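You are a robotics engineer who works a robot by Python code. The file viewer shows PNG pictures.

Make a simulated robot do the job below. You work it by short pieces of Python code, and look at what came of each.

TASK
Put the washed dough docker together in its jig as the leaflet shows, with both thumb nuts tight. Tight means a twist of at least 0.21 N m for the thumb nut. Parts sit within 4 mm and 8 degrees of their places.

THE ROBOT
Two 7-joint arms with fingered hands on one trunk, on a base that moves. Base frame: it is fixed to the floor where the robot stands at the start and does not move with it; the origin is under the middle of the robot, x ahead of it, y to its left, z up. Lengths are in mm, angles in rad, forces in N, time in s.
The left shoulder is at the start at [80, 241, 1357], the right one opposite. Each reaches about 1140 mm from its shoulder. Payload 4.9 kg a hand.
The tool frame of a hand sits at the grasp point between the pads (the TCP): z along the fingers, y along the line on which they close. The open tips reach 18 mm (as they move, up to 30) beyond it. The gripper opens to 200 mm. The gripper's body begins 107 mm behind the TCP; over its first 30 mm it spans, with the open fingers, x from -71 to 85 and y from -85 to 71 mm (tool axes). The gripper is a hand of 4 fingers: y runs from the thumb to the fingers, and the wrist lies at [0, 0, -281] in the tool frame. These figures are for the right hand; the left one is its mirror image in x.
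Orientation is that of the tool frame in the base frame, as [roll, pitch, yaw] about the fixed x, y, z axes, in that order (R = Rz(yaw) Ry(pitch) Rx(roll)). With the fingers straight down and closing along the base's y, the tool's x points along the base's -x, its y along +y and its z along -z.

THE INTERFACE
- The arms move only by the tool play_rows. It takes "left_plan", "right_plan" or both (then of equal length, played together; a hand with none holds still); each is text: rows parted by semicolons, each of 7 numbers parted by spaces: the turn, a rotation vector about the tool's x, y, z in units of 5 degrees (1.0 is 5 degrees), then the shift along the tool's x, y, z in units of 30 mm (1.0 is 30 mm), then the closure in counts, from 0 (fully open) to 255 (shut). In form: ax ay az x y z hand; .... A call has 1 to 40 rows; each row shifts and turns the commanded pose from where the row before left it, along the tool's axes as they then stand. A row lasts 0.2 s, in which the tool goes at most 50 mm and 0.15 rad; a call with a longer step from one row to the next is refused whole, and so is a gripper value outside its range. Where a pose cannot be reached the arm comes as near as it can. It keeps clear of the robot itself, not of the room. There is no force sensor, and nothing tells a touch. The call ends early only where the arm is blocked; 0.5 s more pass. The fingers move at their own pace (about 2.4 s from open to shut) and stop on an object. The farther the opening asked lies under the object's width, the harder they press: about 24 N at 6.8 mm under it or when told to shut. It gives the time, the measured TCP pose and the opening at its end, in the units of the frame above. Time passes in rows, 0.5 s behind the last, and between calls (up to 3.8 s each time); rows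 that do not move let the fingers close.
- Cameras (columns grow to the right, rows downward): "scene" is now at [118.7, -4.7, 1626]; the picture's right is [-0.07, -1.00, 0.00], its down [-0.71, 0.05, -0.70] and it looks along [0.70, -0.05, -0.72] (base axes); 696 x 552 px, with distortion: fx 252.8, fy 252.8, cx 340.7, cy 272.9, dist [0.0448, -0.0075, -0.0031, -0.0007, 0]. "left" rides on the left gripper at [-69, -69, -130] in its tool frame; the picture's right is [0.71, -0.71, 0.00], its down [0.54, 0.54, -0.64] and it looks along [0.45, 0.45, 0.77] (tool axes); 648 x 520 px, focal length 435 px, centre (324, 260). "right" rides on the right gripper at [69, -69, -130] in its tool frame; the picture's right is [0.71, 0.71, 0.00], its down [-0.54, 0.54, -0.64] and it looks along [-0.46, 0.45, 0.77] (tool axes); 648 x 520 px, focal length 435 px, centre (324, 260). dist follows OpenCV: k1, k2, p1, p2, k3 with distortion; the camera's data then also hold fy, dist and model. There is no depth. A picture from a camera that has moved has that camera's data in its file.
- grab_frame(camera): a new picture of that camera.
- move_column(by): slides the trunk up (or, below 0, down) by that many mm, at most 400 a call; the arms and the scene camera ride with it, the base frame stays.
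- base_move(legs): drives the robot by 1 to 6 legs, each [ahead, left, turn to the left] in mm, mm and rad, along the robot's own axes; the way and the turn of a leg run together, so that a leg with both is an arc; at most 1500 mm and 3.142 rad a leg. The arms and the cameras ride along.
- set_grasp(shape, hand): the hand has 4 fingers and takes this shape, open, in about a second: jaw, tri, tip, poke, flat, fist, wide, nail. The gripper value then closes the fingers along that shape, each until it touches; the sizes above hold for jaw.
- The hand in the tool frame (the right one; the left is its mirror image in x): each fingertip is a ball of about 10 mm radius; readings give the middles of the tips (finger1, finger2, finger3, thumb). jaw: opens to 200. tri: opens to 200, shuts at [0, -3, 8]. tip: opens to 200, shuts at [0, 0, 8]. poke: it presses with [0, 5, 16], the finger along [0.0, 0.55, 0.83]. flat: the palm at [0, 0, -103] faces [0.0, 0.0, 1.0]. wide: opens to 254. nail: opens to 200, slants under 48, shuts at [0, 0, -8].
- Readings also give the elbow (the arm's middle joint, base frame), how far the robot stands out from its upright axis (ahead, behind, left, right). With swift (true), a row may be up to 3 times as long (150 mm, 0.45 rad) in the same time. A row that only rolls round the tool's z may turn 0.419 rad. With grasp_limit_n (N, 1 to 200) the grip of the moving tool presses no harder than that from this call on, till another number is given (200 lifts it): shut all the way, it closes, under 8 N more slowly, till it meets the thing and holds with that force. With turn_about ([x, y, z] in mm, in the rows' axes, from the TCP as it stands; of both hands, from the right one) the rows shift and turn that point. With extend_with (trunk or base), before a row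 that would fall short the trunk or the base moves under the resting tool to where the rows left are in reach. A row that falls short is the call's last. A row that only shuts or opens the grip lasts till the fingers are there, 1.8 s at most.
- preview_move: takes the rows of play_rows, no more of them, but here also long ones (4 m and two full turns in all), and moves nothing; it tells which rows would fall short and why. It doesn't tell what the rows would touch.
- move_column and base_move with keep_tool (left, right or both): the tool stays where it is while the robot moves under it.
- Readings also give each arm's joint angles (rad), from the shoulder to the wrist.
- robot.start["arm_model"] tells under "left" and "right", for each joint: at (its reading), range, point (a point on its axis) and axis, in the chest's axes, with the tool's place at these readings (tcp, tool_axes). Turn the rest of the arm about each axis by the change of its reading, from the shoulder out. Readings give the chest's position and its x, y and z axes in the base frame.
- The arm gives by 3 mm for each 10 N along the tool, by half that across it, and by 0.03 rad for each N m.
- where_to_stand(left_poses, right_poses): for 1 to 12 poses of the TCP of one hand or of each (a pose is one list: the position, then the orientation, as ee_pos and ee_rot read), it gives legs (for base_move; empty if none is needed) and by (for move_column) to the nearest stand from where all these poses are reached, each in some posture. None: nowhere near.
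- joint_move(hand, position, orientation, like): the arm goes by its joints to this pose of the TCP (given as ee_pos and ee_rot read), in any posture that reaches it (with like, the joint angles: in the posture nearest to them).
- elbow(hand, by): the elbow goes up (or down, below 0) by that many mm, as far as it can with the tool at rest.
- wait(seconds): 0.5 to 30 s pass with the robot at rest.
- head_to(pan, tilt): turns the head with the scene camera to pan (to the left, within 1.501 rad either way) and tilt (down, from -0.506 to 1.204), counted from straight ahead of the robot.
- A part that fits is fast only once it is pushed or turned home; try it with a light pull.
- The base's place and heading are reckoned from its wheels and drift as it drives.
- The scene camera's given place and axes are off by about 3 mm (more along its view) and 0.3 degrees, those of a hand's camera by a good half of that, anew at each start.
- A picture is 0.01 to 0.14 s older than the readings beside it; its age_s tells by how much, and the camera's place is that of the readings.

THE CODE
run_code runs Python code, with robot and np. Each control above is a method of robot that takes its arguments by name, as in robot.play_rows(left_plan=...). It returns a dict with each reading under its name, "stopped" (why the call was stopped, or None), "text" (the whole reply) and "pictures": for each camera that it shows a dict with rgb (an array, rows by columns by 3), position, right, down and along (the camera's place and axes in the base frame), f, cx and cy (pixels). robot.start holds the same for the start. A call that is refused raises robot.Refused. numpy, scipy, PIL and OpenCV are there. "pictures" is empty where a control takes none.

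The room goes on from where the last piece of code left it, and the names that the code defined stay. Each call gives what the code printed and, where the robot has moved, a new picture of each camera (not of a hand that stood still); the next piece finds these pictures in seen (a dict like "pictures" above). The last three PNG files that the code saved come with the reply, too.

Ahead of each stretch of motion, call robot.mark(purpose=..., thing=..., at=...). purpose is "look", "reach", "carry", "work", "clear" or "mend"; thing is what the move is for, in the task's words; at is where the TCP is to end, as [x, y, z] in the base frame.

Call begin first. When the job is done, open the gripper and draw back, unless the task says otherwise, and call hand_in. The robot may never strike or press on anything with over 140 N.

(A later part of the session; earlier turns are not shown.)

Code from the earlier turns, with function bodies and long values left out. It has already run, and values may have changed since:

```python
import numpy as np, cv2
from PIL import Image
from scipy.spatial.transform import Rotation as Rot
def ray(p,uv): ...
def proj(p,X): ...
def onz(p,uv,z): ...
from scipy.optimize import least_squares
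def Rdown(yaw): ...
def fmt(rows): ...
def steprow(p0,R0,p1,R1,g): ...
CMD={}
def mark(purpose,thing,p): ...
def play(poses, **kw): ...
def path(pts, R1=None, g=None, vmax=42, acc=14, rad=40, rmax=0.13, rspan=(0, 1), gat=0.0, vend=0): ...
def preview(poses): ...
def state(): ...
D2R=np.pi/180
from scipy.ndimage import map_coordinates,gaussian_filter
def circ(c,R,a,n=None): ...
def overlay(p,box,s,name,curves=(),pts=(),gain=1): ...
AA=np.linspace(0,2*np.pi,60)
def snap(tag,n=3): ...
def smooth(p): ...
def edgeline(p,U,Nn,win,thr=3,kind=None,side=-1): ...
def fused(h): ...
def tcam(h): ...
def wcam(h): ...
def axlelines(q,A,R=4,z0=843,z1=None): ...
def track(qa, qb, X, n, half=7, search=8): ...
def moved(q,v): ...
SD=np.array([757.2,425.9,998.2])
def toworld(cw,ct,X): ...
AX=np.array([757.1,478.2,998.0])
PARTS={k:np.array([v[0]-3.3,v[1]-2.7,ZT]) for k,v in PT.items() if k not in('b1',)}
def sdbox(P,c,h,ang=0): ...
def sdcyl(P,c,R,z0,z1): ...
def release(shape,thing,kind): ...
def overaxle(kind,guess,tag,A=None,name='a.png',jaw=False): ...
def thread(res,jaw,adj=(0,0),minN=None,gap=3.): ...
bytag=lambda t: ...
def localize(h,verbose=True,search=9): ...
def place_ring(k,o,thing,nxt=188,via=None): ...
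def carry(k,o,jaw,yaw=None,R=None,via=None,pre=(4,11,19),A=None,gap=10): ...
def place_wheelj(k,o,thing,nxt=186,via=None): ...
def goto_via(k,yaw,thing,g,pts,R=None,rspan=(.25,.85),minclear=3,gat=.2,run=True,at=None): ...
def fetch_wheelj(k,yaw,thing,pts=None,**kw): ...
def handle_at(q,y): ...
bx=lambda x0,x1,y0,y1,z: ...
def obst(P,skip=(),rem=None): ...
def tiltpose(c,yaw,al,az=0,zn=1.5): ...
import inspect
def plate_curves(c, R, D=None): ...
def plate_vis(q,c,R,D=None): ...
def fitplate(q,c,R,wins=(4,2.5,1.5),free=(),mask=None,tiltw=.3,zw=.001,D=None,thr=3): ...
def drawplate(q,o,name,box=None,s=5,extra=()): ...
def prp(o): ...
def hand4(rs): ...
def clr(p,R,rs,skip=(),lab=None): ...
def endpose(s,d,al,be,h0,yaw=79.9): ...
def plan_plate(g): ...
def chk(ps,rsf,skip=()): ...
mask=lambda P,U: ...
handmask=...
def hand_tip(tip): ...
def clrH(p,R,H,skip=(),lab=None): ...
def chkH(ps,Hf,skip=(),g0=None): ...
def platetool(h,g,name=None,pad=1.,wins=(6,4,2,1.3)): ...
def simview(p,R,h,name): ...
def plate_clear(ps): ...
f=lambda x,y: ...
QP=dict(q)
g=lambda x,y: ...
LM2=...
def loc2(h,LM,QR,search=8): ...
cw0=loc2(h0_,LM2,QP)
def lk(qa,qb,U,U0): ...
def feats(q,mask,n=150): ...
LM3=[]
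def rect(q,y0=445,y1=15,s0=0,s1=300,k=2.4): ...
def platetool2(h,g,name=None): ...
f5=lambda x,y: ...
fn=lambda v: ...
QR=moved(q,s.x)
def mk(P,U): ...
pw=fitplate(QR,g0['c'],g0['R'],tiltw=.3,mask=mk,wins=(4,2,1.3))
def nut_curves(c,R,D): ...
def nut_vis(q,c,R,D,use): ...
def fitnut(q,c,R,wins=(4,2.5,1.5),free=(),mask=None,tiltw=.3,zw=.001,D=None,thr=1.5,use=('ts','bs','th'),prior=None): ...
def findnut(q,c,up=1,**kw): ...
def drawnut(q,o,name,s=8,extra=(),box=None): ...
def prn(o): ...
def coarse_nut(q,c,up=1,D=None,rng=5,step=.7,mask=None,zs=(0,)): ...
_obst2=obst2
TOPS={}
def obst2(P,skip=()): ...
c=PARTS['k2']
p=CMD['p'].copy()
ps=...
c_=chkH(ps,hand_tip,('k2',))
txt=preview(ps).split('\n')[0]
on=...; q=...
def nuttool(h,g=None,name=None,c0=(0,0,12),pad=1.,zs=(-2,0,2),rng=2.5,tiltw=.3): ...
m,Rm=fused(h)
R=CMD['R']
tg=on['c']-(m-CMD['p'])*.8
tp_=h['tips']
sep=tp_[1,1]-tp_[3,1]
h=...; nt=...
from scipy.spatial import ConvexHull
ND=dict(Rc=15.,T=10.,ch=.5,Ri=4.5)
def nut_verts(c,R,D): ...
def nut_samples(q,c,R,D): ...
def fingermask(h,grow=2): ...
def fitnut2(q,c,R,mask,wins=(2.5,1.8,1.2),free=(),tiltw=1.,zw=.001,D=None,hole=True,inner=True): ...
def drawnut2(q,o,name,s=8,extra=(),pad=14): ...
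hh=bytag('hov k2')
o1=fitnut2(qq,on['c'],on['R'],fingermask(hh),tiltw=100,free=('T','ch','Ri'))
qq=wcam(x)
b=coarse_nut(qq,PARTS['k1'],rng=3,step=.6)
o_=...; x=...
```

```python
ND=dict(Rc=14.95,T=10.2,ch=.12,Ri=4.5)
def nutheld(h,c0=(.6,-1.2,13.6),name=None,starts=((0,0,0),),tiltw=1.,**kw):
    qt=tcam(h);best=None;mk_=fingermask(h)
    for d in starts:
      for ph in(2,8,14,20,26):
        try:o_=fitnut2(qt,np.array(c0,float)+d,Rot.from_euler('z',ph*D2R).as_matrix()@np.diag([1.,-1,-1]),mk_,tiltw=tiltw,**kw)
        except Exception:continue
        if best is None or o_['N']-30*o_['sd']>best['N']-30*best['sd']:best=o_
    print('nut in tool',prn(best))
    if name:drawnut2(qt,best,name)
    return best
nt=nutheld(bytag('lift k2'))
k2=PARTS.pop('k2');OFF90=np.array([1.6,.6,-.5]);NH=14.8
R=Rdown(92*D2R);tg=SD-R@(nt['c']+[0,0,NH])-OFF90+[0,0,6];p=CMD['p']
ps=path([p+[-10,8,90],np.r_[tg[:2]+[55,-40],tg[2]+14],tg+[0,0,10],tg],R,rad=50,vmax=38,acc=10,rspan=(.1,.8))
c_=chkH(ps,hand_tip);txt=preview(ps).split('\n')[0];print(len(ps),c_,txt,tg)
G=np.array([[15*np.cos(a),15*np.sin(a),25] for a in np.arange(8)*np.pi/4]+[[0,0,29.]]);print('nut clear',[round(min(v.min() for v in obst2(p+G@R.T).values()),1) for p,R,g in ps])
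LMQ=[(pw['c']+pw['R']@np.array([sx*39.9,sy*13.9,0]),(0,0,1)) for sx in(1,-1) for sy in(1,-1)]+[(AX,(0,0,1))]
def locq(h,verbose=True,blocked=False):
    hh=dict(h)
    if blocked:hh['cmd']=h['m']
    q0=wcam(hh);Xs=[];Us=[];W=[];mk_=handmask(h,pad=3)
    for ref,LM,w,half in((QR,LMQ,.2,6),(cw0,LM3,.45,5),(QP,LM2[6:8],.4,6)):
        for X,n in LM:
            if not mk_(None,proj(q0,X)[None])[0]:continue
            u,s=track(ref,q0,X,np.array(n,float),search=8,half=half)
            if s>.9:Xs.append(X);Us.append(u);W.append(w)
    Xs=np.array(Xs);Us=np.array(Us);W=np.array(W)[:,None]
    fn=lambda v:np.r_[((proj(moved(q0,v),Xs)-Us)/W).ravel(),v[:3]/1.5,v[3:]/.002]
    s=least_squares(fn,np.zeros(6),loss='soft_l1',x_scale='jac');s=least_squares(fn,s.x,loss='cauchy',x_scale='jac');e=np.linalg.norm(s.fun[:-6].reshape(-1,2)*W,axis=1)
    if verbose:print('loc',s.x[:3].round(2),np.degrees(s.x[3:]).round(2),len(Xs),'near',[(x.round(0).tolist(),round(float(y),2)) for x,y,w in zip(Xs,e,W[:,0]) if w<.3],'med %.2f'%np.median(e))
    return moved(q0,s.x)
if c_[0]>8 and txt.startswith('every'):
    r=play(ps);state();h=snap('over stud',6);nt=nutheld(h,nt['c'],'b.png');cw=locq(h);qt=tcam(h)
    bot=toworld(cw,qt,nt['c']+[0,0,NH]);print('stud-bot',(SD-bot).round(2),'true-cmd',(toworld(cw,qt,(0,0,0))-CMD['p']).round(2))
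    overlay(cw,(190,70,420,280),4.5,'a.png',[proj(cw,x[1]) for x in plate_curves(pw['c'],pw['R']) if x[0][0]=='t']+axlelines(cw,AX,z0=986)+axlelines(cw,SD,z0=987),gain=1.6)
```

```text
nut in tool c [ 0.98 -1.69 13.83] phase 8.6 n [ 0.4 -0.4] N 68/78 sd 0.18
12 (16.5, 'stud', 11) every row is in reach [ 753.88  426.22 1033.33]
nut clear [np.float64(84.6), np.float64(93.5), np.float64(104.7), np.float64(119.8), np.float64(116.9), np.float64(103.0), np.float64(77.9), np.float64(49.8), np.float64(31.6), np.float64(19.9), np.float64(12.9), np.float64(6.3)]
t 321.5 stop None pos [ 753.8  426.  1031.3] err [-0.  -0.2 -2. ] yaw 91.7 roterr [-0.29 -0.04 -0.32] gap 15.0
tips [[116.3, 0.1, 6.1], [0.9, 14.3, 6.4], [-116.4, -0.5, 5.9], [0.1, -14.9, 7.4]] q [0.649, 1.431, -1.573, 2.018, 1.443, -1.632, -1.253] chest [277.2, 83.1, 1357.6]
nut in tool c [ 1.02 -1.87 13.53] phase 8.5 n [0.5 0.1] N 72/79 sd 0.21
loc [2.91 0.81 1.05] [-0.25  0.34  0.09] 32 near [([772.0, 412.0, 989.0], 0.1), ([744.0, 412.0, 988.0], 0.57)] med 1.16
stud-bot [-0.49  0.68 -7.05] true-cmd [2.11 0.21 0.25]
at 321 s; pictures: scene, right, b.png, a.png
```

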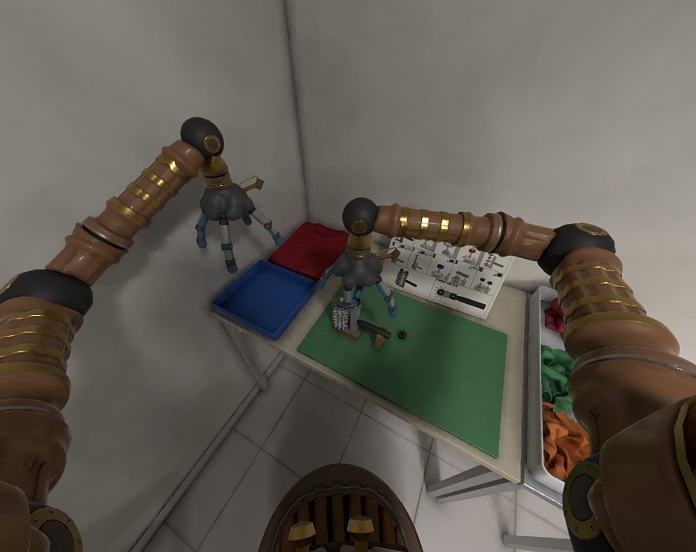

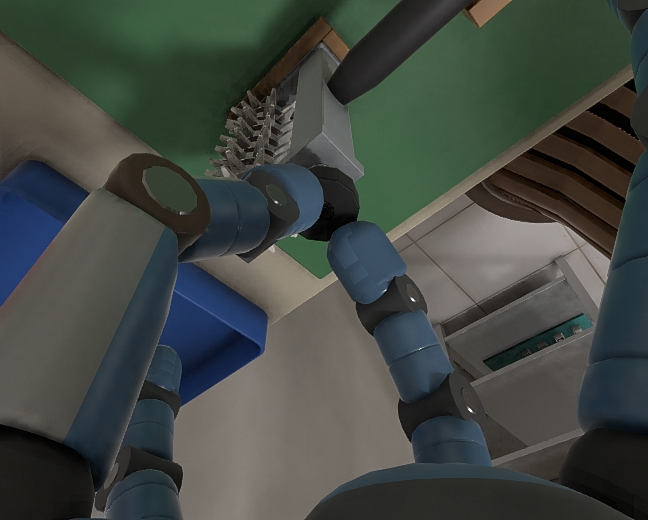

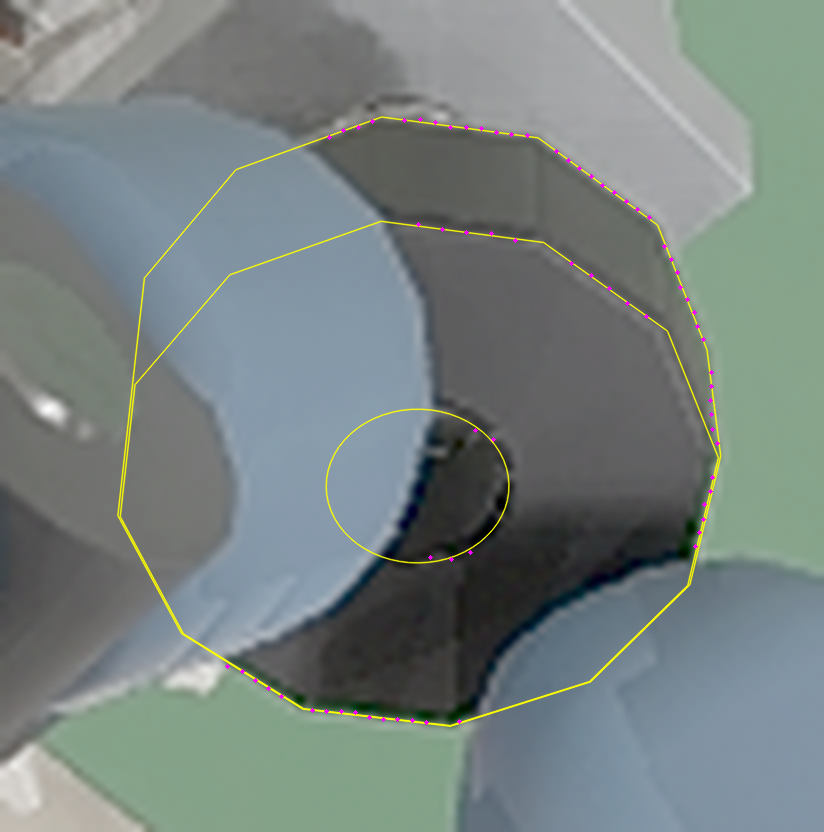

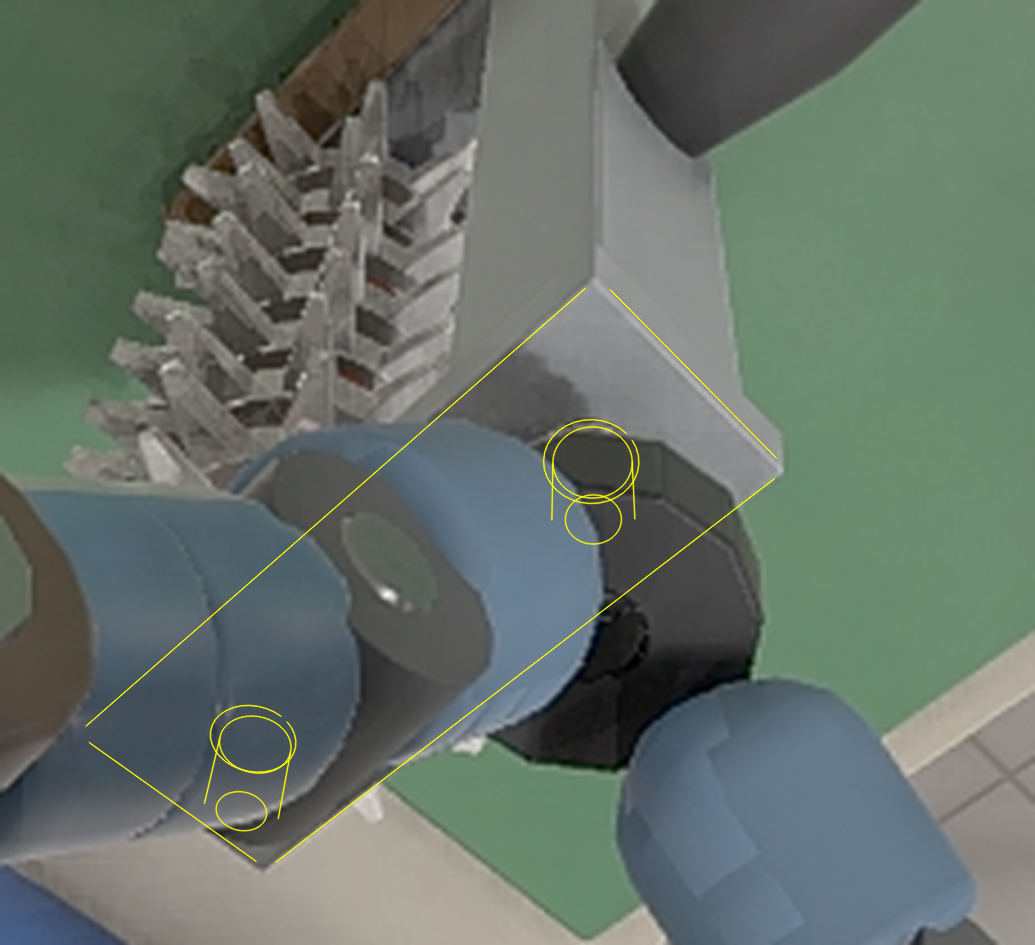

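```python
def loc_plate(h,name=None,blocked=False,pl=None,nut=None,zsig=1.2,verbose=True):
    pl=pl or pw;hh=dict(h)
    if blocked:hh['cmd']=h['m']
    q0=wcam(hh);mk_=handmask(h,pad=1.5);q1=q0;v=np.zeros(6)
    C=plate_curves(pl['c'],pl['R']);P=np.concatenate([x[1] for x in C]);T=np.concatenate([x[2] for x in C]);nm=np.concatenate([[x[0]]*len(x[1]) for x in C])
    hull=None
    if nut is not None:
        Un=proj(tcam(h),nut_verts(nut['c'],nut['R'],nut['D']));hull=cv2.convexHull(Un.astype(np.float32))
    for w in(6,3.5,2,1.3):
        U=proj(q1,P);Tn=proj(q1,P+.1*T)-U;Nn=np.stack([Tn[:,1],-Tn[:,0]],1);Nn/=np.linalg.norm(Nn,axis=1)[:,None]
        vis=plate_vis(q1,pl['c'],pl['R'])&mk_(P,U)&np.array(['hole' not in x and (x[0]=='t' or w<3) for x in nm])
        if hull is not None:vis&=np.array([cv2.pointPolygonTest(hull,(float(a),float(b)),True)<-3 for a,b in U])
        I=np.where(vis)[0];E,ix=edgeline(q1,U[I],Nn[I],w,2);I=I[ix]
        fn=lambda v:np.r_[((proj(moved(q0,v),P[I])-E)*Nn[I]).sum(1)/.5,v[:2]/3,v[2]/zsig,v[3:]/.0015]
        s=least_squares(fn,v,loss='cauchy',x_scale='jac');v=s.x;q1=moved(q0,v)
    ok=np.abs(s.fun[:-6])*.5<.6
    if verbose:print('plate loc',v[:3].round(2),np.degrees(v[3:]).round(2),ok.sum(),len(ok),{k:int((nm[I][ok]==k).sum()) for k in set(nm[I])})
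    if name:
        U=proj(q1,P);box=(max(0,int(U[:,0].min())-25),max(0,int(U[:,1].min())-25),int(U[:,0].max())+25,int(U[:,1].max())+25)
        overlay(q1,box,5,name,[proj(q1,x[1]) for x in C if 'hole' not in x[0] or x[0][0]=='t'],[E[ok]],gain=1.7)
    return q1
for zs in(.3,1.2,5):
    cw=loc_plate(h,'a.png' if zs==1.2 else None,nut=nt,zsig=zs);bot=toworld(cw,qt,nt['c']+[0,0,NH]);print(zs,'stud-bot',(SD-bot).round(2),'true-cmd',(toworld(cw,qt,(0,0,0))-CMD['p']).round(2))
print('fused-cmd',fused(h)[0]-CMD['p'])
x=bytag('plate rel');print('QR true-cmd',toworld(QR,tcam(x),(0,0,0))-x['cmd'][0],fused(x)[0]-x['cmd'][0])
```

```text
plate loc [ 1.19 -0.93  0.02] [ 0.12 -0.   -0.02] 48 60 {np.str_('tside+1'): 8, np.str_('bend+1'): 1, np.str_('bside+1'): 6, np.str_('tside-1'): 14, np.str_('tend-1'): 3, np.str_('tend+1'): 16}
0.3 stud-bot [ 0.15  1.29 -6.  ] true-cmd [ 1.3  -0.56 -0.8 ]
plate loc [ 1.26 -0.81  0.3 ] [ 0.05 -0.   -0.02] 47 58 {np.str_('tside+1'): 8, np.str_('bend+1'): 0, np.str_('bside+1'): 6, np.str_('tside-1'): 14, np.str_('tend-1'): 3, np.str_('tend+1'): 16}
1.2 stud-bot [ 0.09  1.35 -6.21] true-cmd [ 1.37 -0.6  -0.59]
plate loc [ 1.28 -0.81  0.41] [ 0.04 -0.   -0.03] 47 58 {np.str_('tside+1'): 8, np.str_('bend+1'): 0, np.str_('bside+1'): 6, np.str_('tside-1'): 14, np.str_('tend-1'): 3, np.str_('tend+1'): 16}
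5 stud-bot [ 0.06  1.38 -6.3 ] true-cmd [ 1.4  -0.62 -0.5 ]
fused-cmd [ 0.08  0.07 -0.95]
QR true-cmd [ 2.    0.16 -1.44] [ 0.4  -0.49 -0.9 ]
at 321 s; pictures: a.png
```

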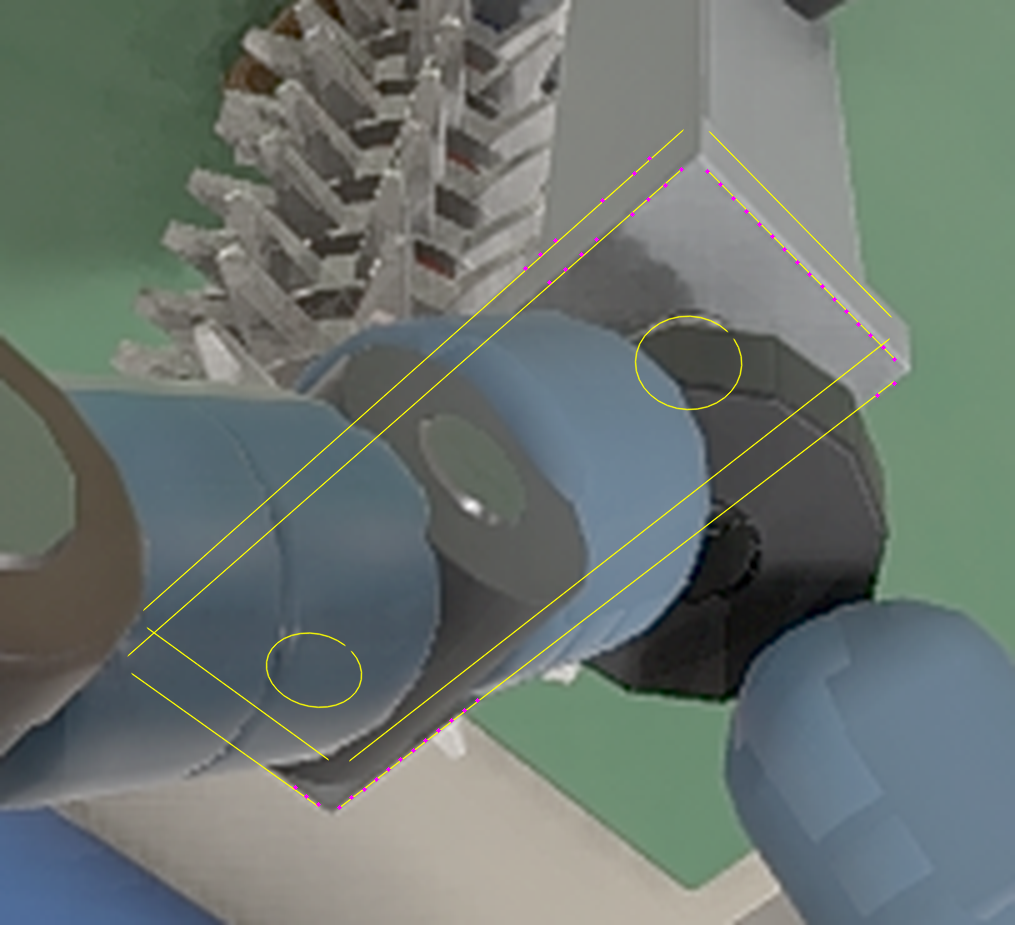

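```python
p=CMD['p']+[.05,1.05,0];R=CMD['R']
r=play([(p-[0,0,z],R,255) for z in(.5,3,5.5,7.5,9.2)]);state();h=snap('on stud',6);nt2=nutheld(h,nt['c'],'b.png')
cw=loc_plate(h,'a.png',nut=nt2,zsig=3);qt=tcam(h);bot=toworld(cw,qt,nt2['c']+[0,0,NH]);print('stud-bot',(SD-bot).round(2),'true-cmd',(toworld(cw,qt,(0,0,0))-CMD['p']).round(2))
```

```text
t 323.5 stop None pos [ 754.   426.1 1023. ] err [ 0.1 -1.2 -1.1] yaw 91.7 roterr [-0.29 -0.04 -0.32] gap 14.9
tips [[116.3, 0.1, 6.1], [0.7, 9.4, 3.8], [-116.4, -0.5, 5.9], [-0.2, -14.1, 5.8]] q [0.653, 1.421, -1.585, 2.018, 1.428, -1.627, -1.255] chest [277.4, 83.2, 1357.5]
nut in tool c [ 0.54 -1.69 15.16] phase 7.7 n [0.4 0.3] N 65/69 sd 0.18
plate loc [ 2.01 -1.1  -0.13] [ 0.03 -0.01 -0.01] 53 61 {np.str_('tside+1'): 6, np.str_('bend+1'): 10, np.str_('bside+1'): 1, np.str_('tside-1'): 19, np.str_('tend-1'): 4, np.str_('tend+1'): 13}
stud-bot [-0.25  1.1   4.91] true-cmd [ 1.85 -1.85 -0.88]
at 324 s; pictures: scene, right, b.png, a.png
```

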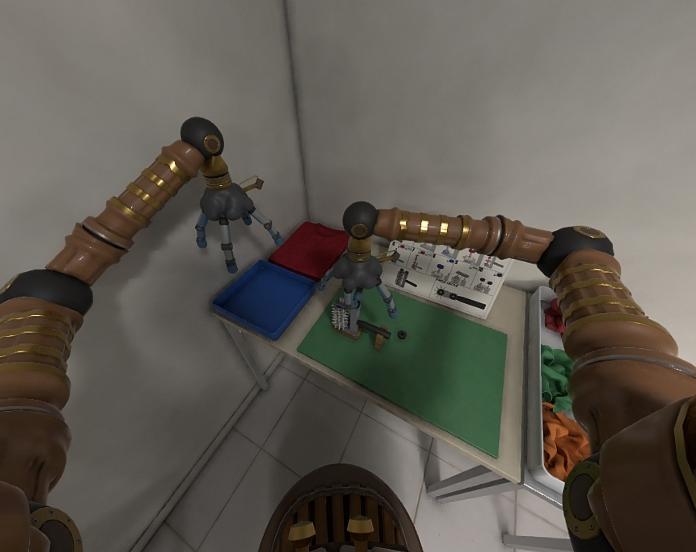

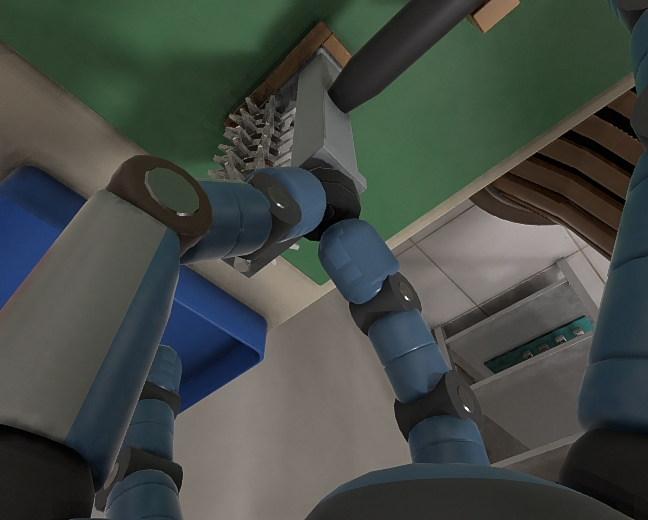

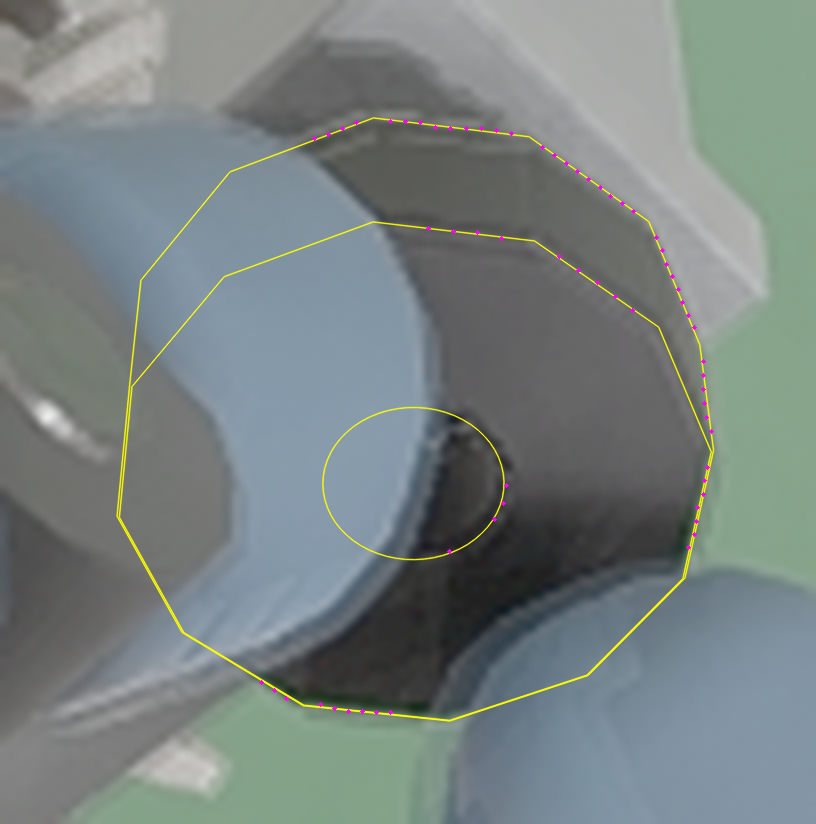

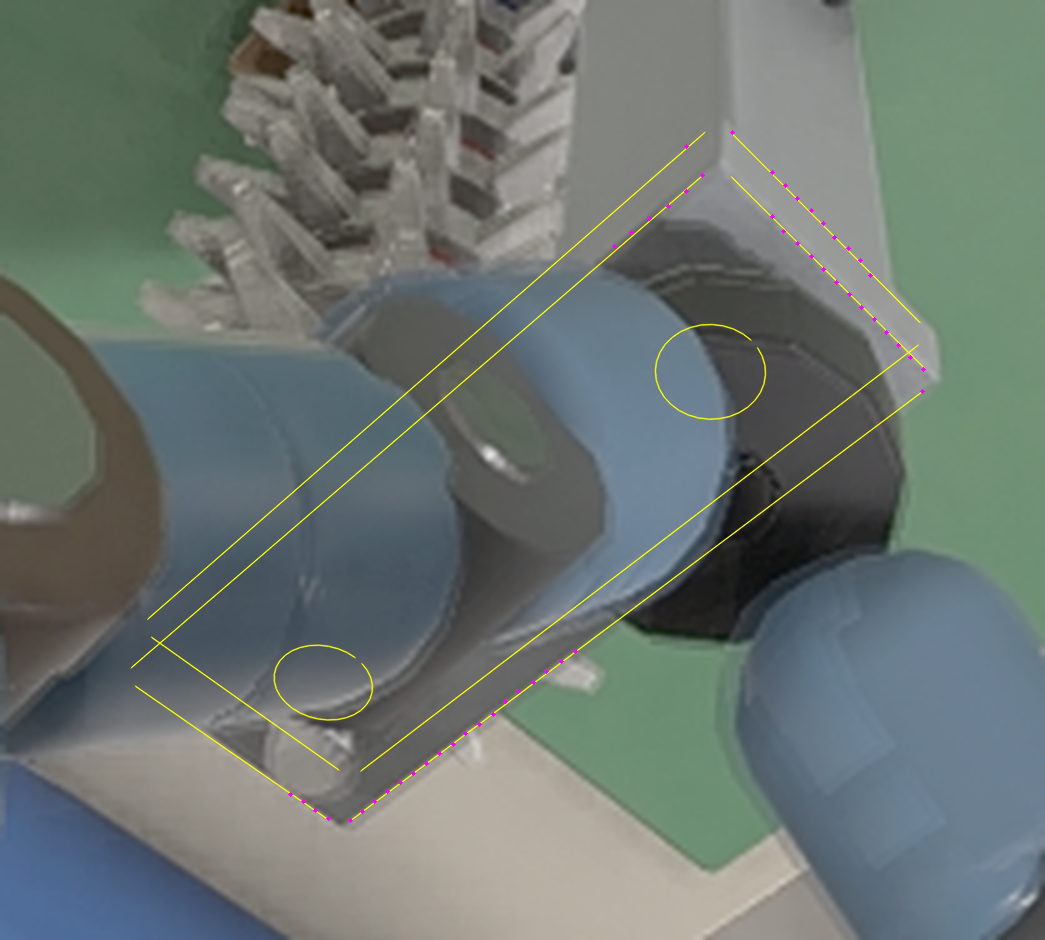

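```python
fr=[robot.grab_frame(camera='right') for i in range(4)]
for r_ in fr: print(r_.get('time'),r_.get('right_fingertips'),r_.get('right_ee_pos'),r_.get('right_finger_gap'),r_['pictures']['right'].get('age_s'))
print([np.abs(fr[i]['pictures']['right']['rgb'].astype(float)-fr[0]['pictures']['right']['rgb'])[160:260,280:380].mean().round(2) for i in range(4)])
CMD['r']=fr[-1] if 'right_fingertips' in fr[-1] else CMD['r']
h=snap('on stud2',6);nt2=nutheld(h,(.6,-1.7,15),'b.png',starts=((0,0,0),(0,0,2),(0,0,-2)))
cw=loc_plate(h,'a.png',nut=nt2,zsig=3);qt=tcam(h);bot=toworld(cw,qt,nt2['c']+[0,0,NH]);print('stud-bot',(SD-bot).round(2),'true-cmd',(toworld(cw,qt,(0,0,0))-CMD['p']).round(2))
A_=[np.clip(255*(x['rgb'][140:290,270:400]/255.)**(1/2.2),0,255).astype(np.uint8) for x in(bytag('over stud'),bytag('on stud'),h)]
Image.fromarray(np.concatenate(A_,1)).resize((1560,600),Image.LANCZOS).save('c.png')
```

```text
None None None None 0.101
None None None None 0.101
None None None None 0.101
None None None None 0.101
[np.float64(0.0), np.float64(7.12), np.float64(4.73), np.float64(3.97)]
nut in tool c [ 0.19 -1.92 16.97] phase 7.7 n [0.4 0.6] N 58/60 sd 0.17
plate loc [ 0.56 -1.43 -0.21] [ 0.03 -0.01 -0.05] 42 59 {np.str_('tside+1'): 4, np.str_('bend+1'): 2, np.str_('bside+1'): 2, np.str_('tside-1'): 14, np.str_('tend-1'): 4, np.str_('tend+1'): 16}
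stud-bot [0.82 0.66 6.39] true-cmd [ 0.55 -1.76 -0.55]
at 324 s; pictures: b.png, a.png, c.png
```

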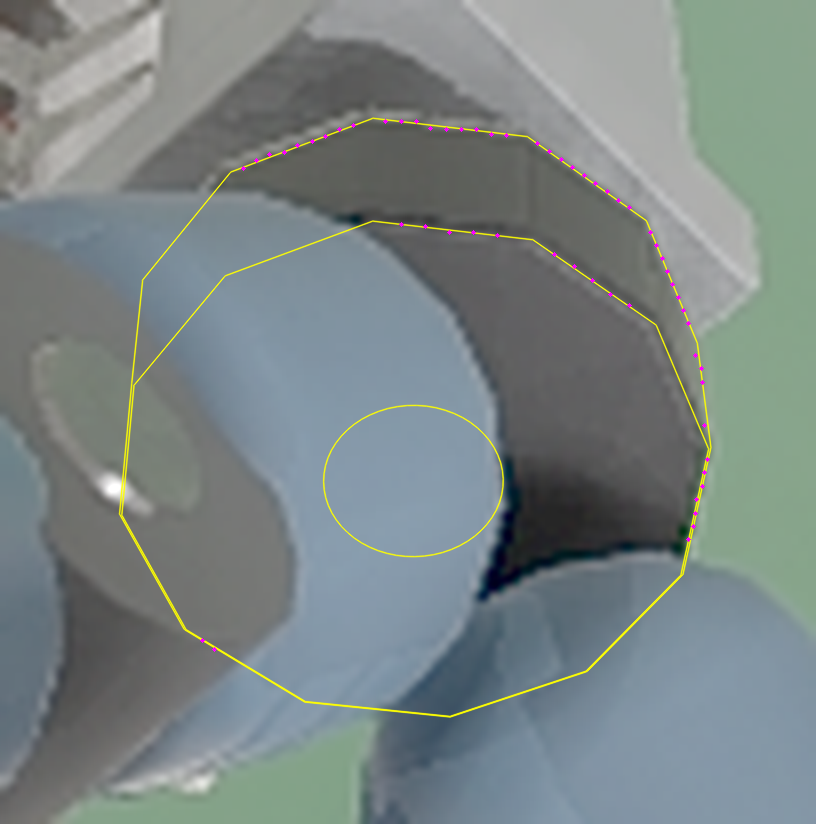

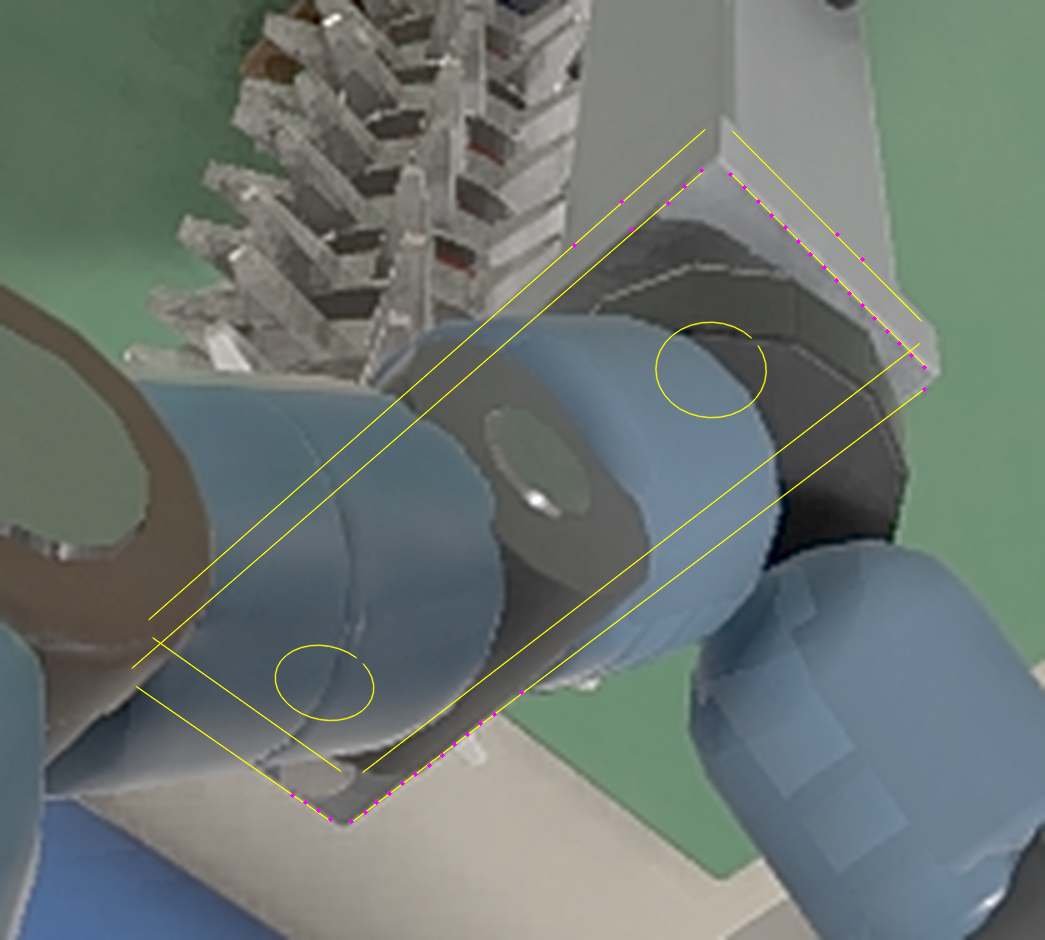

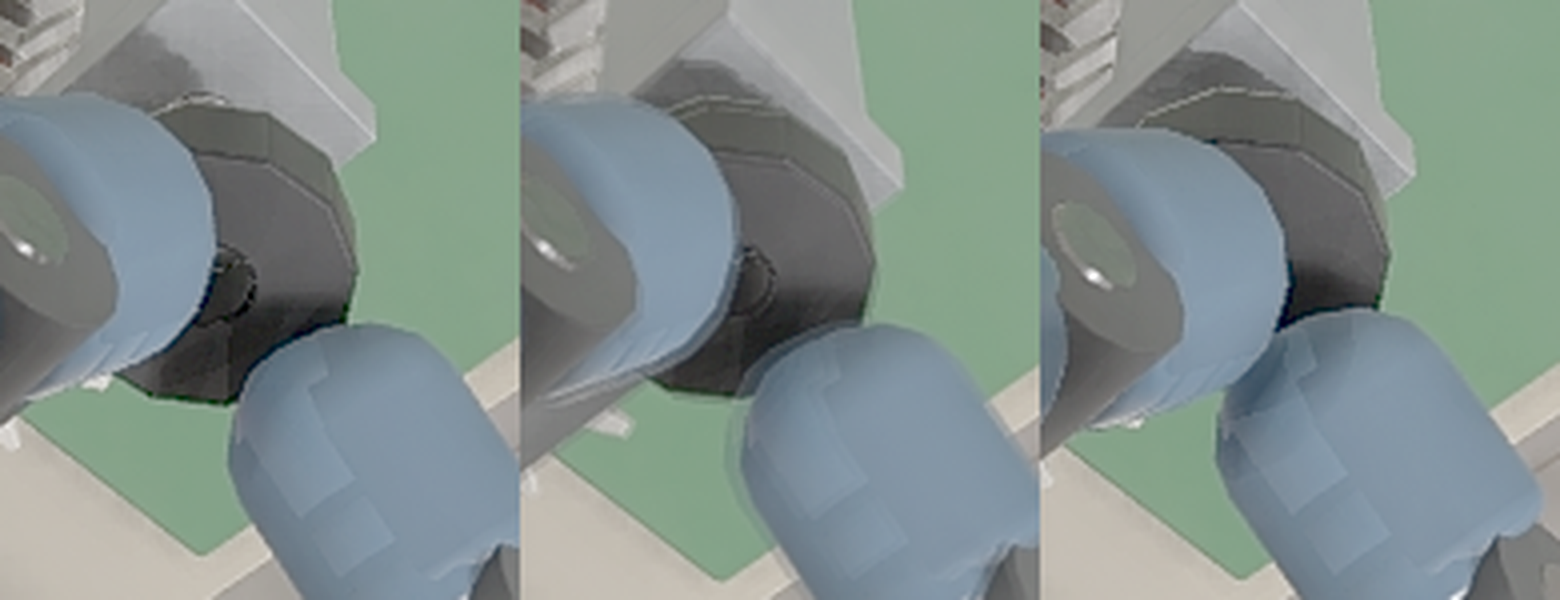

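```python
def yawrows(y0,y1,p0,p1,g,step=22.,ease=True):
    # rows that turn about the vertical from yaw y0 to y1 (deg), moving from p0 to p1
    T=abs(y1-y0)
    for n in range(1,41):
        v=np.array([min(step,step*.4*(i+1),step*.4*(n-i)) if ease else step for i in range(n)])
        if v.sum()>=T:break
    u=np.cumsum(v)/v.sum()
    return [(np.array(p0)+(np.array(p1)-np.array(p0))*t,Rdown((y0+(y1-y0)*t)*D2R),g) for t in u]
YAW=92.;SC=np.array([755.9,425.8]);p=CMD['p'].copy()
try: print(preview(yawrows(92,185,p,p-[0,0,.3],207)).split('\n')[0])
except Exception as e: print('refused',e)
try: print(preview(yawrows(92,185,p,p,207)).split('\n')[0])
except Exception as e: print('refused',e)
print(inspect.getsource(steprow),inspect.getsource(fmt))
```

```text
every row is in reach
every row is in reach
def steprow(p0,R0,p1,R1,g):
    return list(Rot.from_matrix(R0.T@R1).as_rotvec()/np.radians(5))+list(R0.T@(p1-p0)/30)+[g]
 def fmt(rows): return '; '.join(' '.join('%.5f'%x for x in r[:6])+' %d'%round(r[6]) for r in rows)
at 324 s; pictures: scene, right
```

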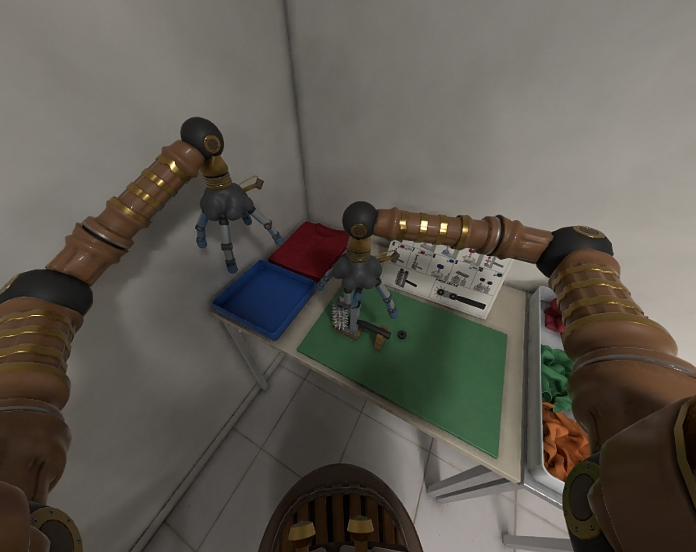

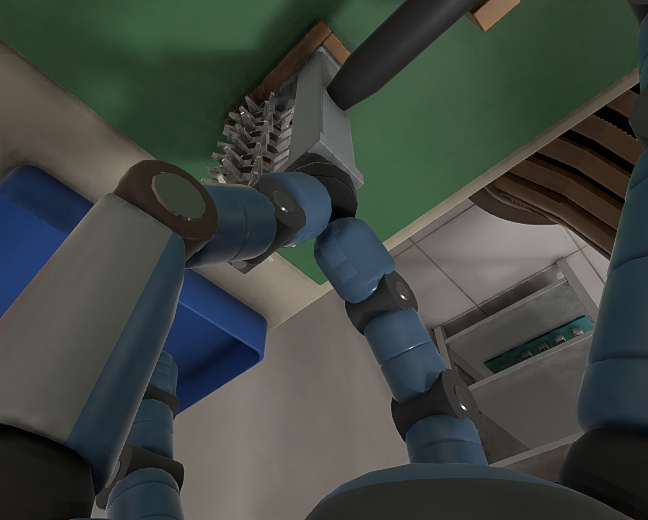

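```python
mark('reach','first thumb nut',(SC[0],SC[1],1013.6))
p=CMD['p'].copy();p1=np.r_[SC,p[2]+.8];p2=np.r_[SC,1013.8];R=CMD['R']
ps=[(p,R,206),(p1,Rdown(100*D2R),206),(p1,Rdown(118*D2R),206),(p1,Rdown(140*D2R),206),(p1,Rdown(157*D2R),206)]
ps+=[(p1+(p2-p1)*t,Rdown(y*D2R),206) for t,y in((.25,165.4),(.6,173.5),(.88,180.5),(1,185))]
txt=preview(ps).split('\n')[0];print(txt,chkH(ps[1:],hand_tip,g0=206))
if txt.startswith('every'):
    r=play(ps);YAW=185.;state();h=snap('wind0',6);nt=nutheld(h,(0,0,6.8),'b.png',starts=((0,0,0),(1.5,1.5,0),(-1.5,1.5,0),(1.5,-1.5,0),(-1.5,-1.5,0)),wins=(4,2.5,1.8,1.2))
    m,Rm=fused(h);print('nut world',(m+Rm@nt['c']).round(2),'by cmd',(CMD['p']+CMD['R']@nt['c']).round(2))
```

```text
every row is in reach (7.8, 'endplate', 7)
t 326.9 stop None pos [ 757.1  425.3 1012.4] err [ 1.2 -0.5 -1.4] yaw -174.8 roterr [-0.25 -0.14  0.19] gap 39.3
tips [[146.6, -0.1, -12.6], [0.4, 28.7, 7.9], [-145.6, 0.3, -13.2], [0.0, -29.4, 8.2]] q [0.649, 1.484, -1.646, 2.012, 1.454, -1.545, -2.882] chest [276.3, 82.0, 1356.4]
nut in tool c [-0.26  1.31  9.02] phase 12.1 n [0.3 1.2] N 129/155 sd 0.23
nut world [ 756.06  423.9  1004.07] by cmd [ 755.75  424.48 1004.78]
at 327 s; pictures: scene, right, b.png
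```

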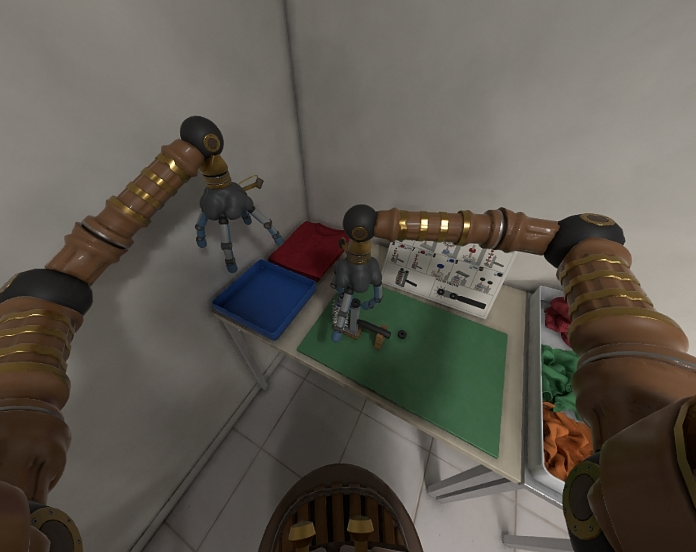

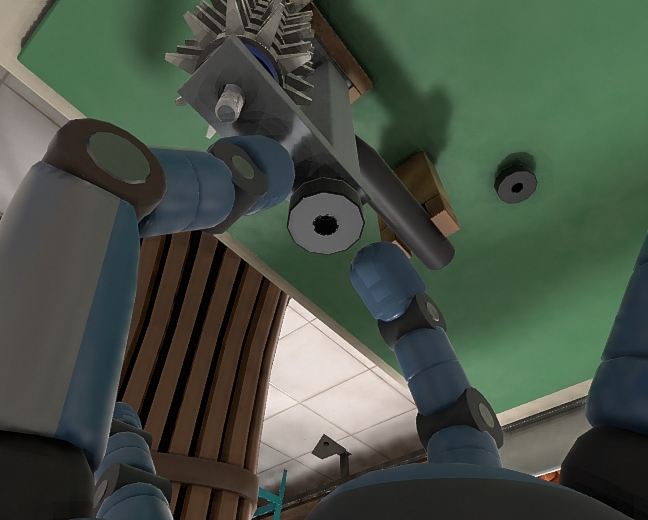

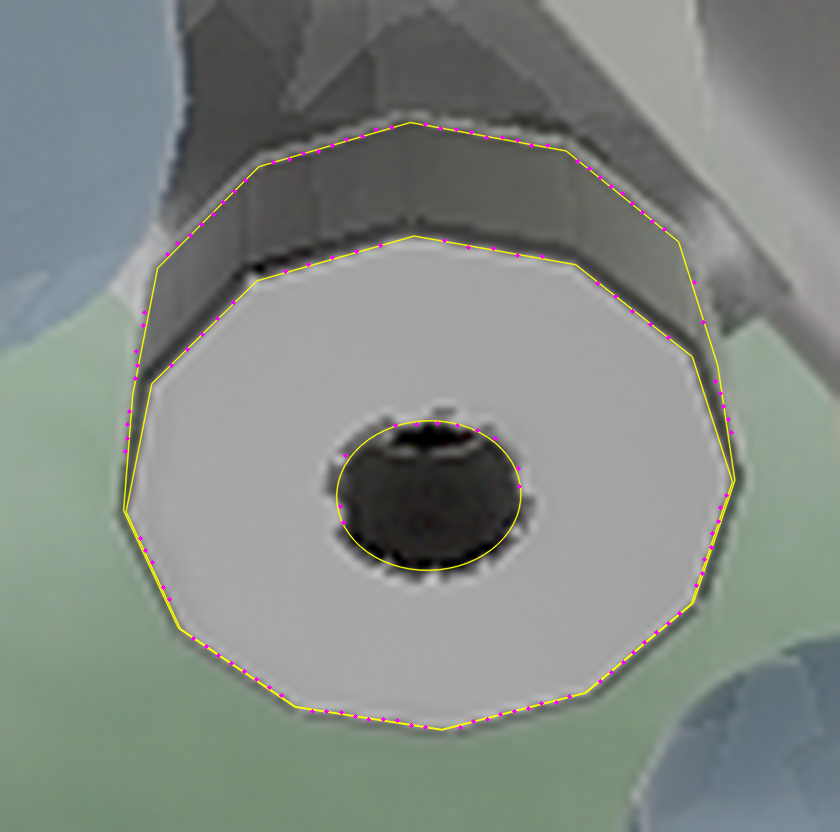

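```python
p=CMD['p'].copy();R=CMD['R']
mark('work','first thumb nut',p)
r=play([(p,R,255)],grasp_limit_n=7);state();h=snap('grip0',4);overlay(h,(260,140,400,290),5,'a.png',gain=2.2)
tp_=h['tips'];sep=tp_[1,1]-tp_[3,1];print('sep',sep)
if 38<sep<53:
    ps=yawrows(185,-145,p,p,255);txt=preview(ps).split('\n')[0];print(len(ps),txt)
    if txt.startswith('every'):
        r=play(ps);YAW=-145.;state();h=snap('end0',4);overlay(h,(260,140,400,290),5,'b.png',gain=2.2)
```

```text
t 328.4 stop None pos [ 757.   425.7 1012.1] err [ 1.1 -0.1 -1.7] yaw -175.0 roterr [-0.26 -0.02 -0.04] gap 23.8
tips [[131.7, -0.1, -1.9], [0.3, 20.9, 7.7], [-129.0, -0.1, -1.2], [0.1, -20.2, 8.3]] q [0.649, 1.482, -1.646, 2.012, 1.454, -1.545, -2.876] chest [276.4, 82.0, 1356.4]
sep 41.099999999999994
17 every row is in reach
t 332.3 stop None pos [ 756.2  426.2 1012.5] err [ 0.3  0.4 -1.3] yaw -145.0 roterr [-0.06 -0.18 -0.02] gap 23.7
tips [[116.5, 0.2, 6.4], [0.3, 20.9, 7.7], [-124.2, -0.4, 3.1], [0.1, -20.2, 8.3]] q [0.651, 1.269, -1.492, 2.016, 1.318, -1.768, 2.841] chest [276.6, 83.2, 1354.1]
at 332 s; pictures: scene, right, a.png, b.png
```

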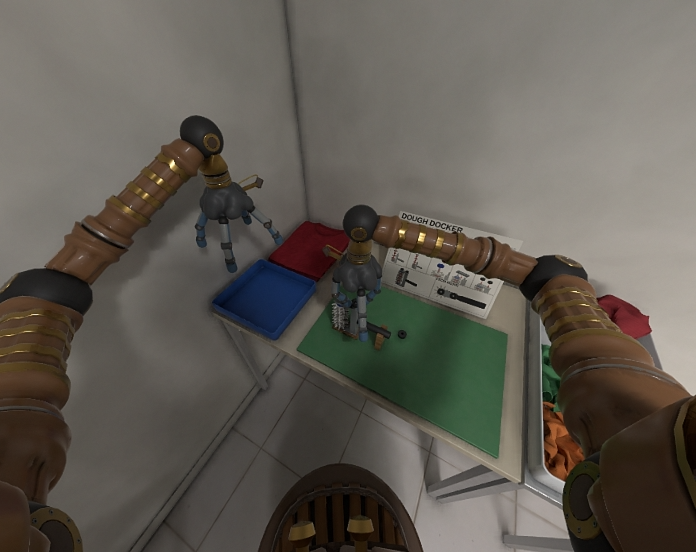

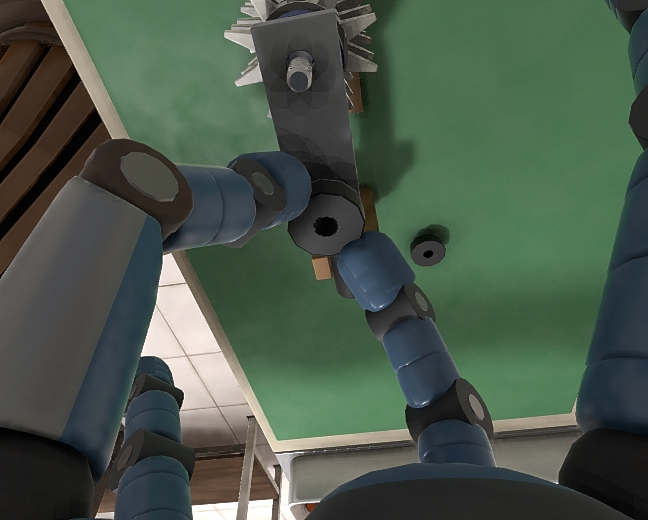

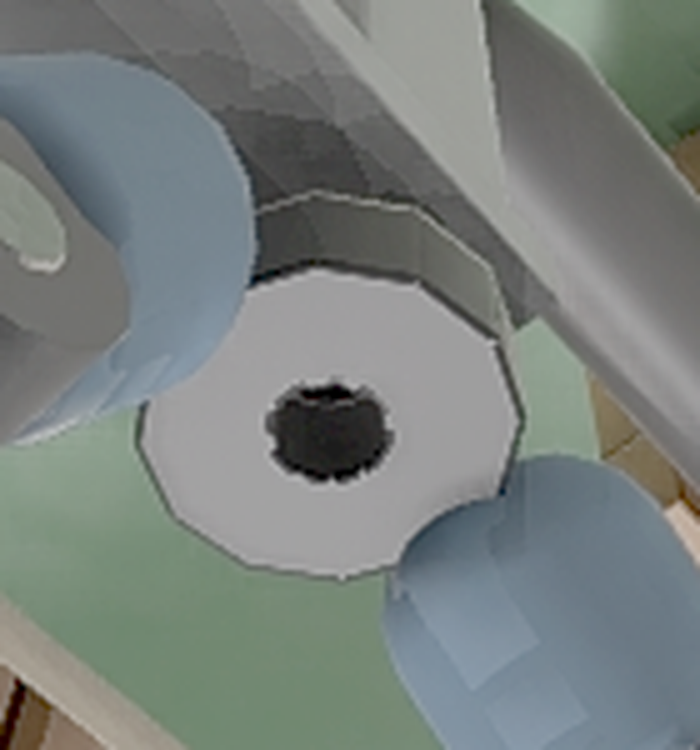

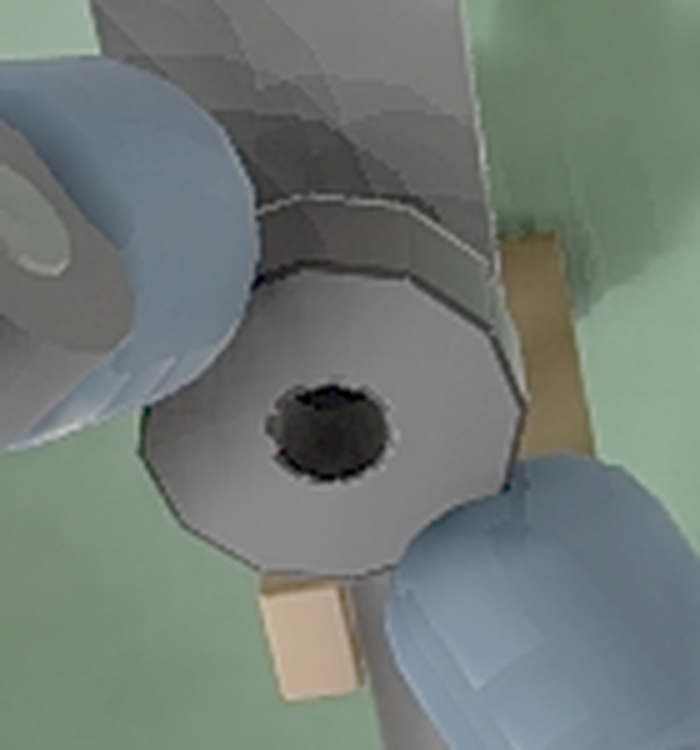

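```python
def holecentre(h):
    # middle of the nut's dark bore in the picture
    I=np.sqrt(h['rgb'].astype(float).mean(2));qt=tcam(h);best=None
    Is=gaussian_filter(I,3)[205:245,305:345];j,i=np.unravel_index(Is.argmin(),Is.shape);u0=np.array([305+i,205+j],float)
    c=onz(qt,u0,7.)
    return u0
def nut_height(h,A,c0=(0,0,8),name=None,pl=None):
    nt=nutheld(h,c0,starts=((0,0,0),(1.2,1.2,0),(-1.2,1.2,0),(1.2,-1.2,0),(-1.2,-1.2,0)),wins=(3.5,2.5,1.8,1.2));qt=tcam(h)
    cw=loc_plate(h,name,nut=nt,zsig=2,pl=pl)
    u=proj(qt,nt['c']);o_,d_=ray(cw,u);t=((A-o_)[:2]@d_[:2])/(d_[:2]@d_[:2]);X=o_+t*d_
    print('nut top on the axis',X.round(2),'px',u.round(1),'TCP true-cmd',(toworld(cw,qt,(0,0,0))-h['cmd'][0]).round(2))
    return X[2],nt,cw
for t,nm in(('wind0','a.png'),('grip0',None),('end0','b.png')): z,_,_=nut_height(bytag(t),SD,name=nm)
A_=[np.clip(255*(x['rgb'][208:244,308:344]/255.)**(1/2.6),0,255).astype(np.uint8) for x in(bytag('wind0'),bytag('grip0'),bytag('end0'))]
Image.fromarray(np.concatenate(A_,1)).resize((1512,504),Image.LANCZOS).save('c.png')
```

```text
nut in tool c [-0.27  1.31  9.04] phase 12.1 n [0.3 1.2] N 128/156 sd 0.23
plate loc [ 0.35 -1.76  0.54] [ 0.01 -0.   -0.44] 83 98 {np.str_('tside+1'): 34, np.str_('bside+1'): 33, np.str_('tside-1'): 5, np.str_('tend-1'): 9, np.str_('tend+1'): 2}
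nut top on the axis [ 757.97  425.27 1009.34] px [325.  224.5] TCP true-cmd [ 0.05 -1.79 -0.19]
nut in tool c [ 1.84 -0.9   3.82] phase 11.3 n [-3.   1.7] N 89/108 sd 0.23
plate loc [ 0.05 -1.43  0.09] [ 0.   -0.01 -0.16] 92 102 {np.str_('tside+1'): 40, np.str_('bside+1'): 33, np.str_('tside-1'): 9, np.str_('tend-1'): 9, np.str_('tend+1'): 1}
nut top on the axis [ 757.9   425.32 1009.6 ] px [324.9 226. ] TCP true-cmd [ 0.17 -1.61 -0.55]
nut in tool c [ 1.99 -0.71  3.73] phase 7.9 n [-2.6  2.1] N 93/116 sd 0.25
plate loc [ 0.09 -2.44 -1.85] [ 0.   -0.   -0.02] 59 69 {np.str_('tside+1'): 22, np.str_('tend-1'): 16, np.str_('tside-1'): 21}
nut top on the axis [ 757.53  425.85 1008.25] px [325.6 226.2] TCP true-cmd [ 0.28 -2.37 -2.82]
at 332 s; pictures: a.png, b.png, c.png
```

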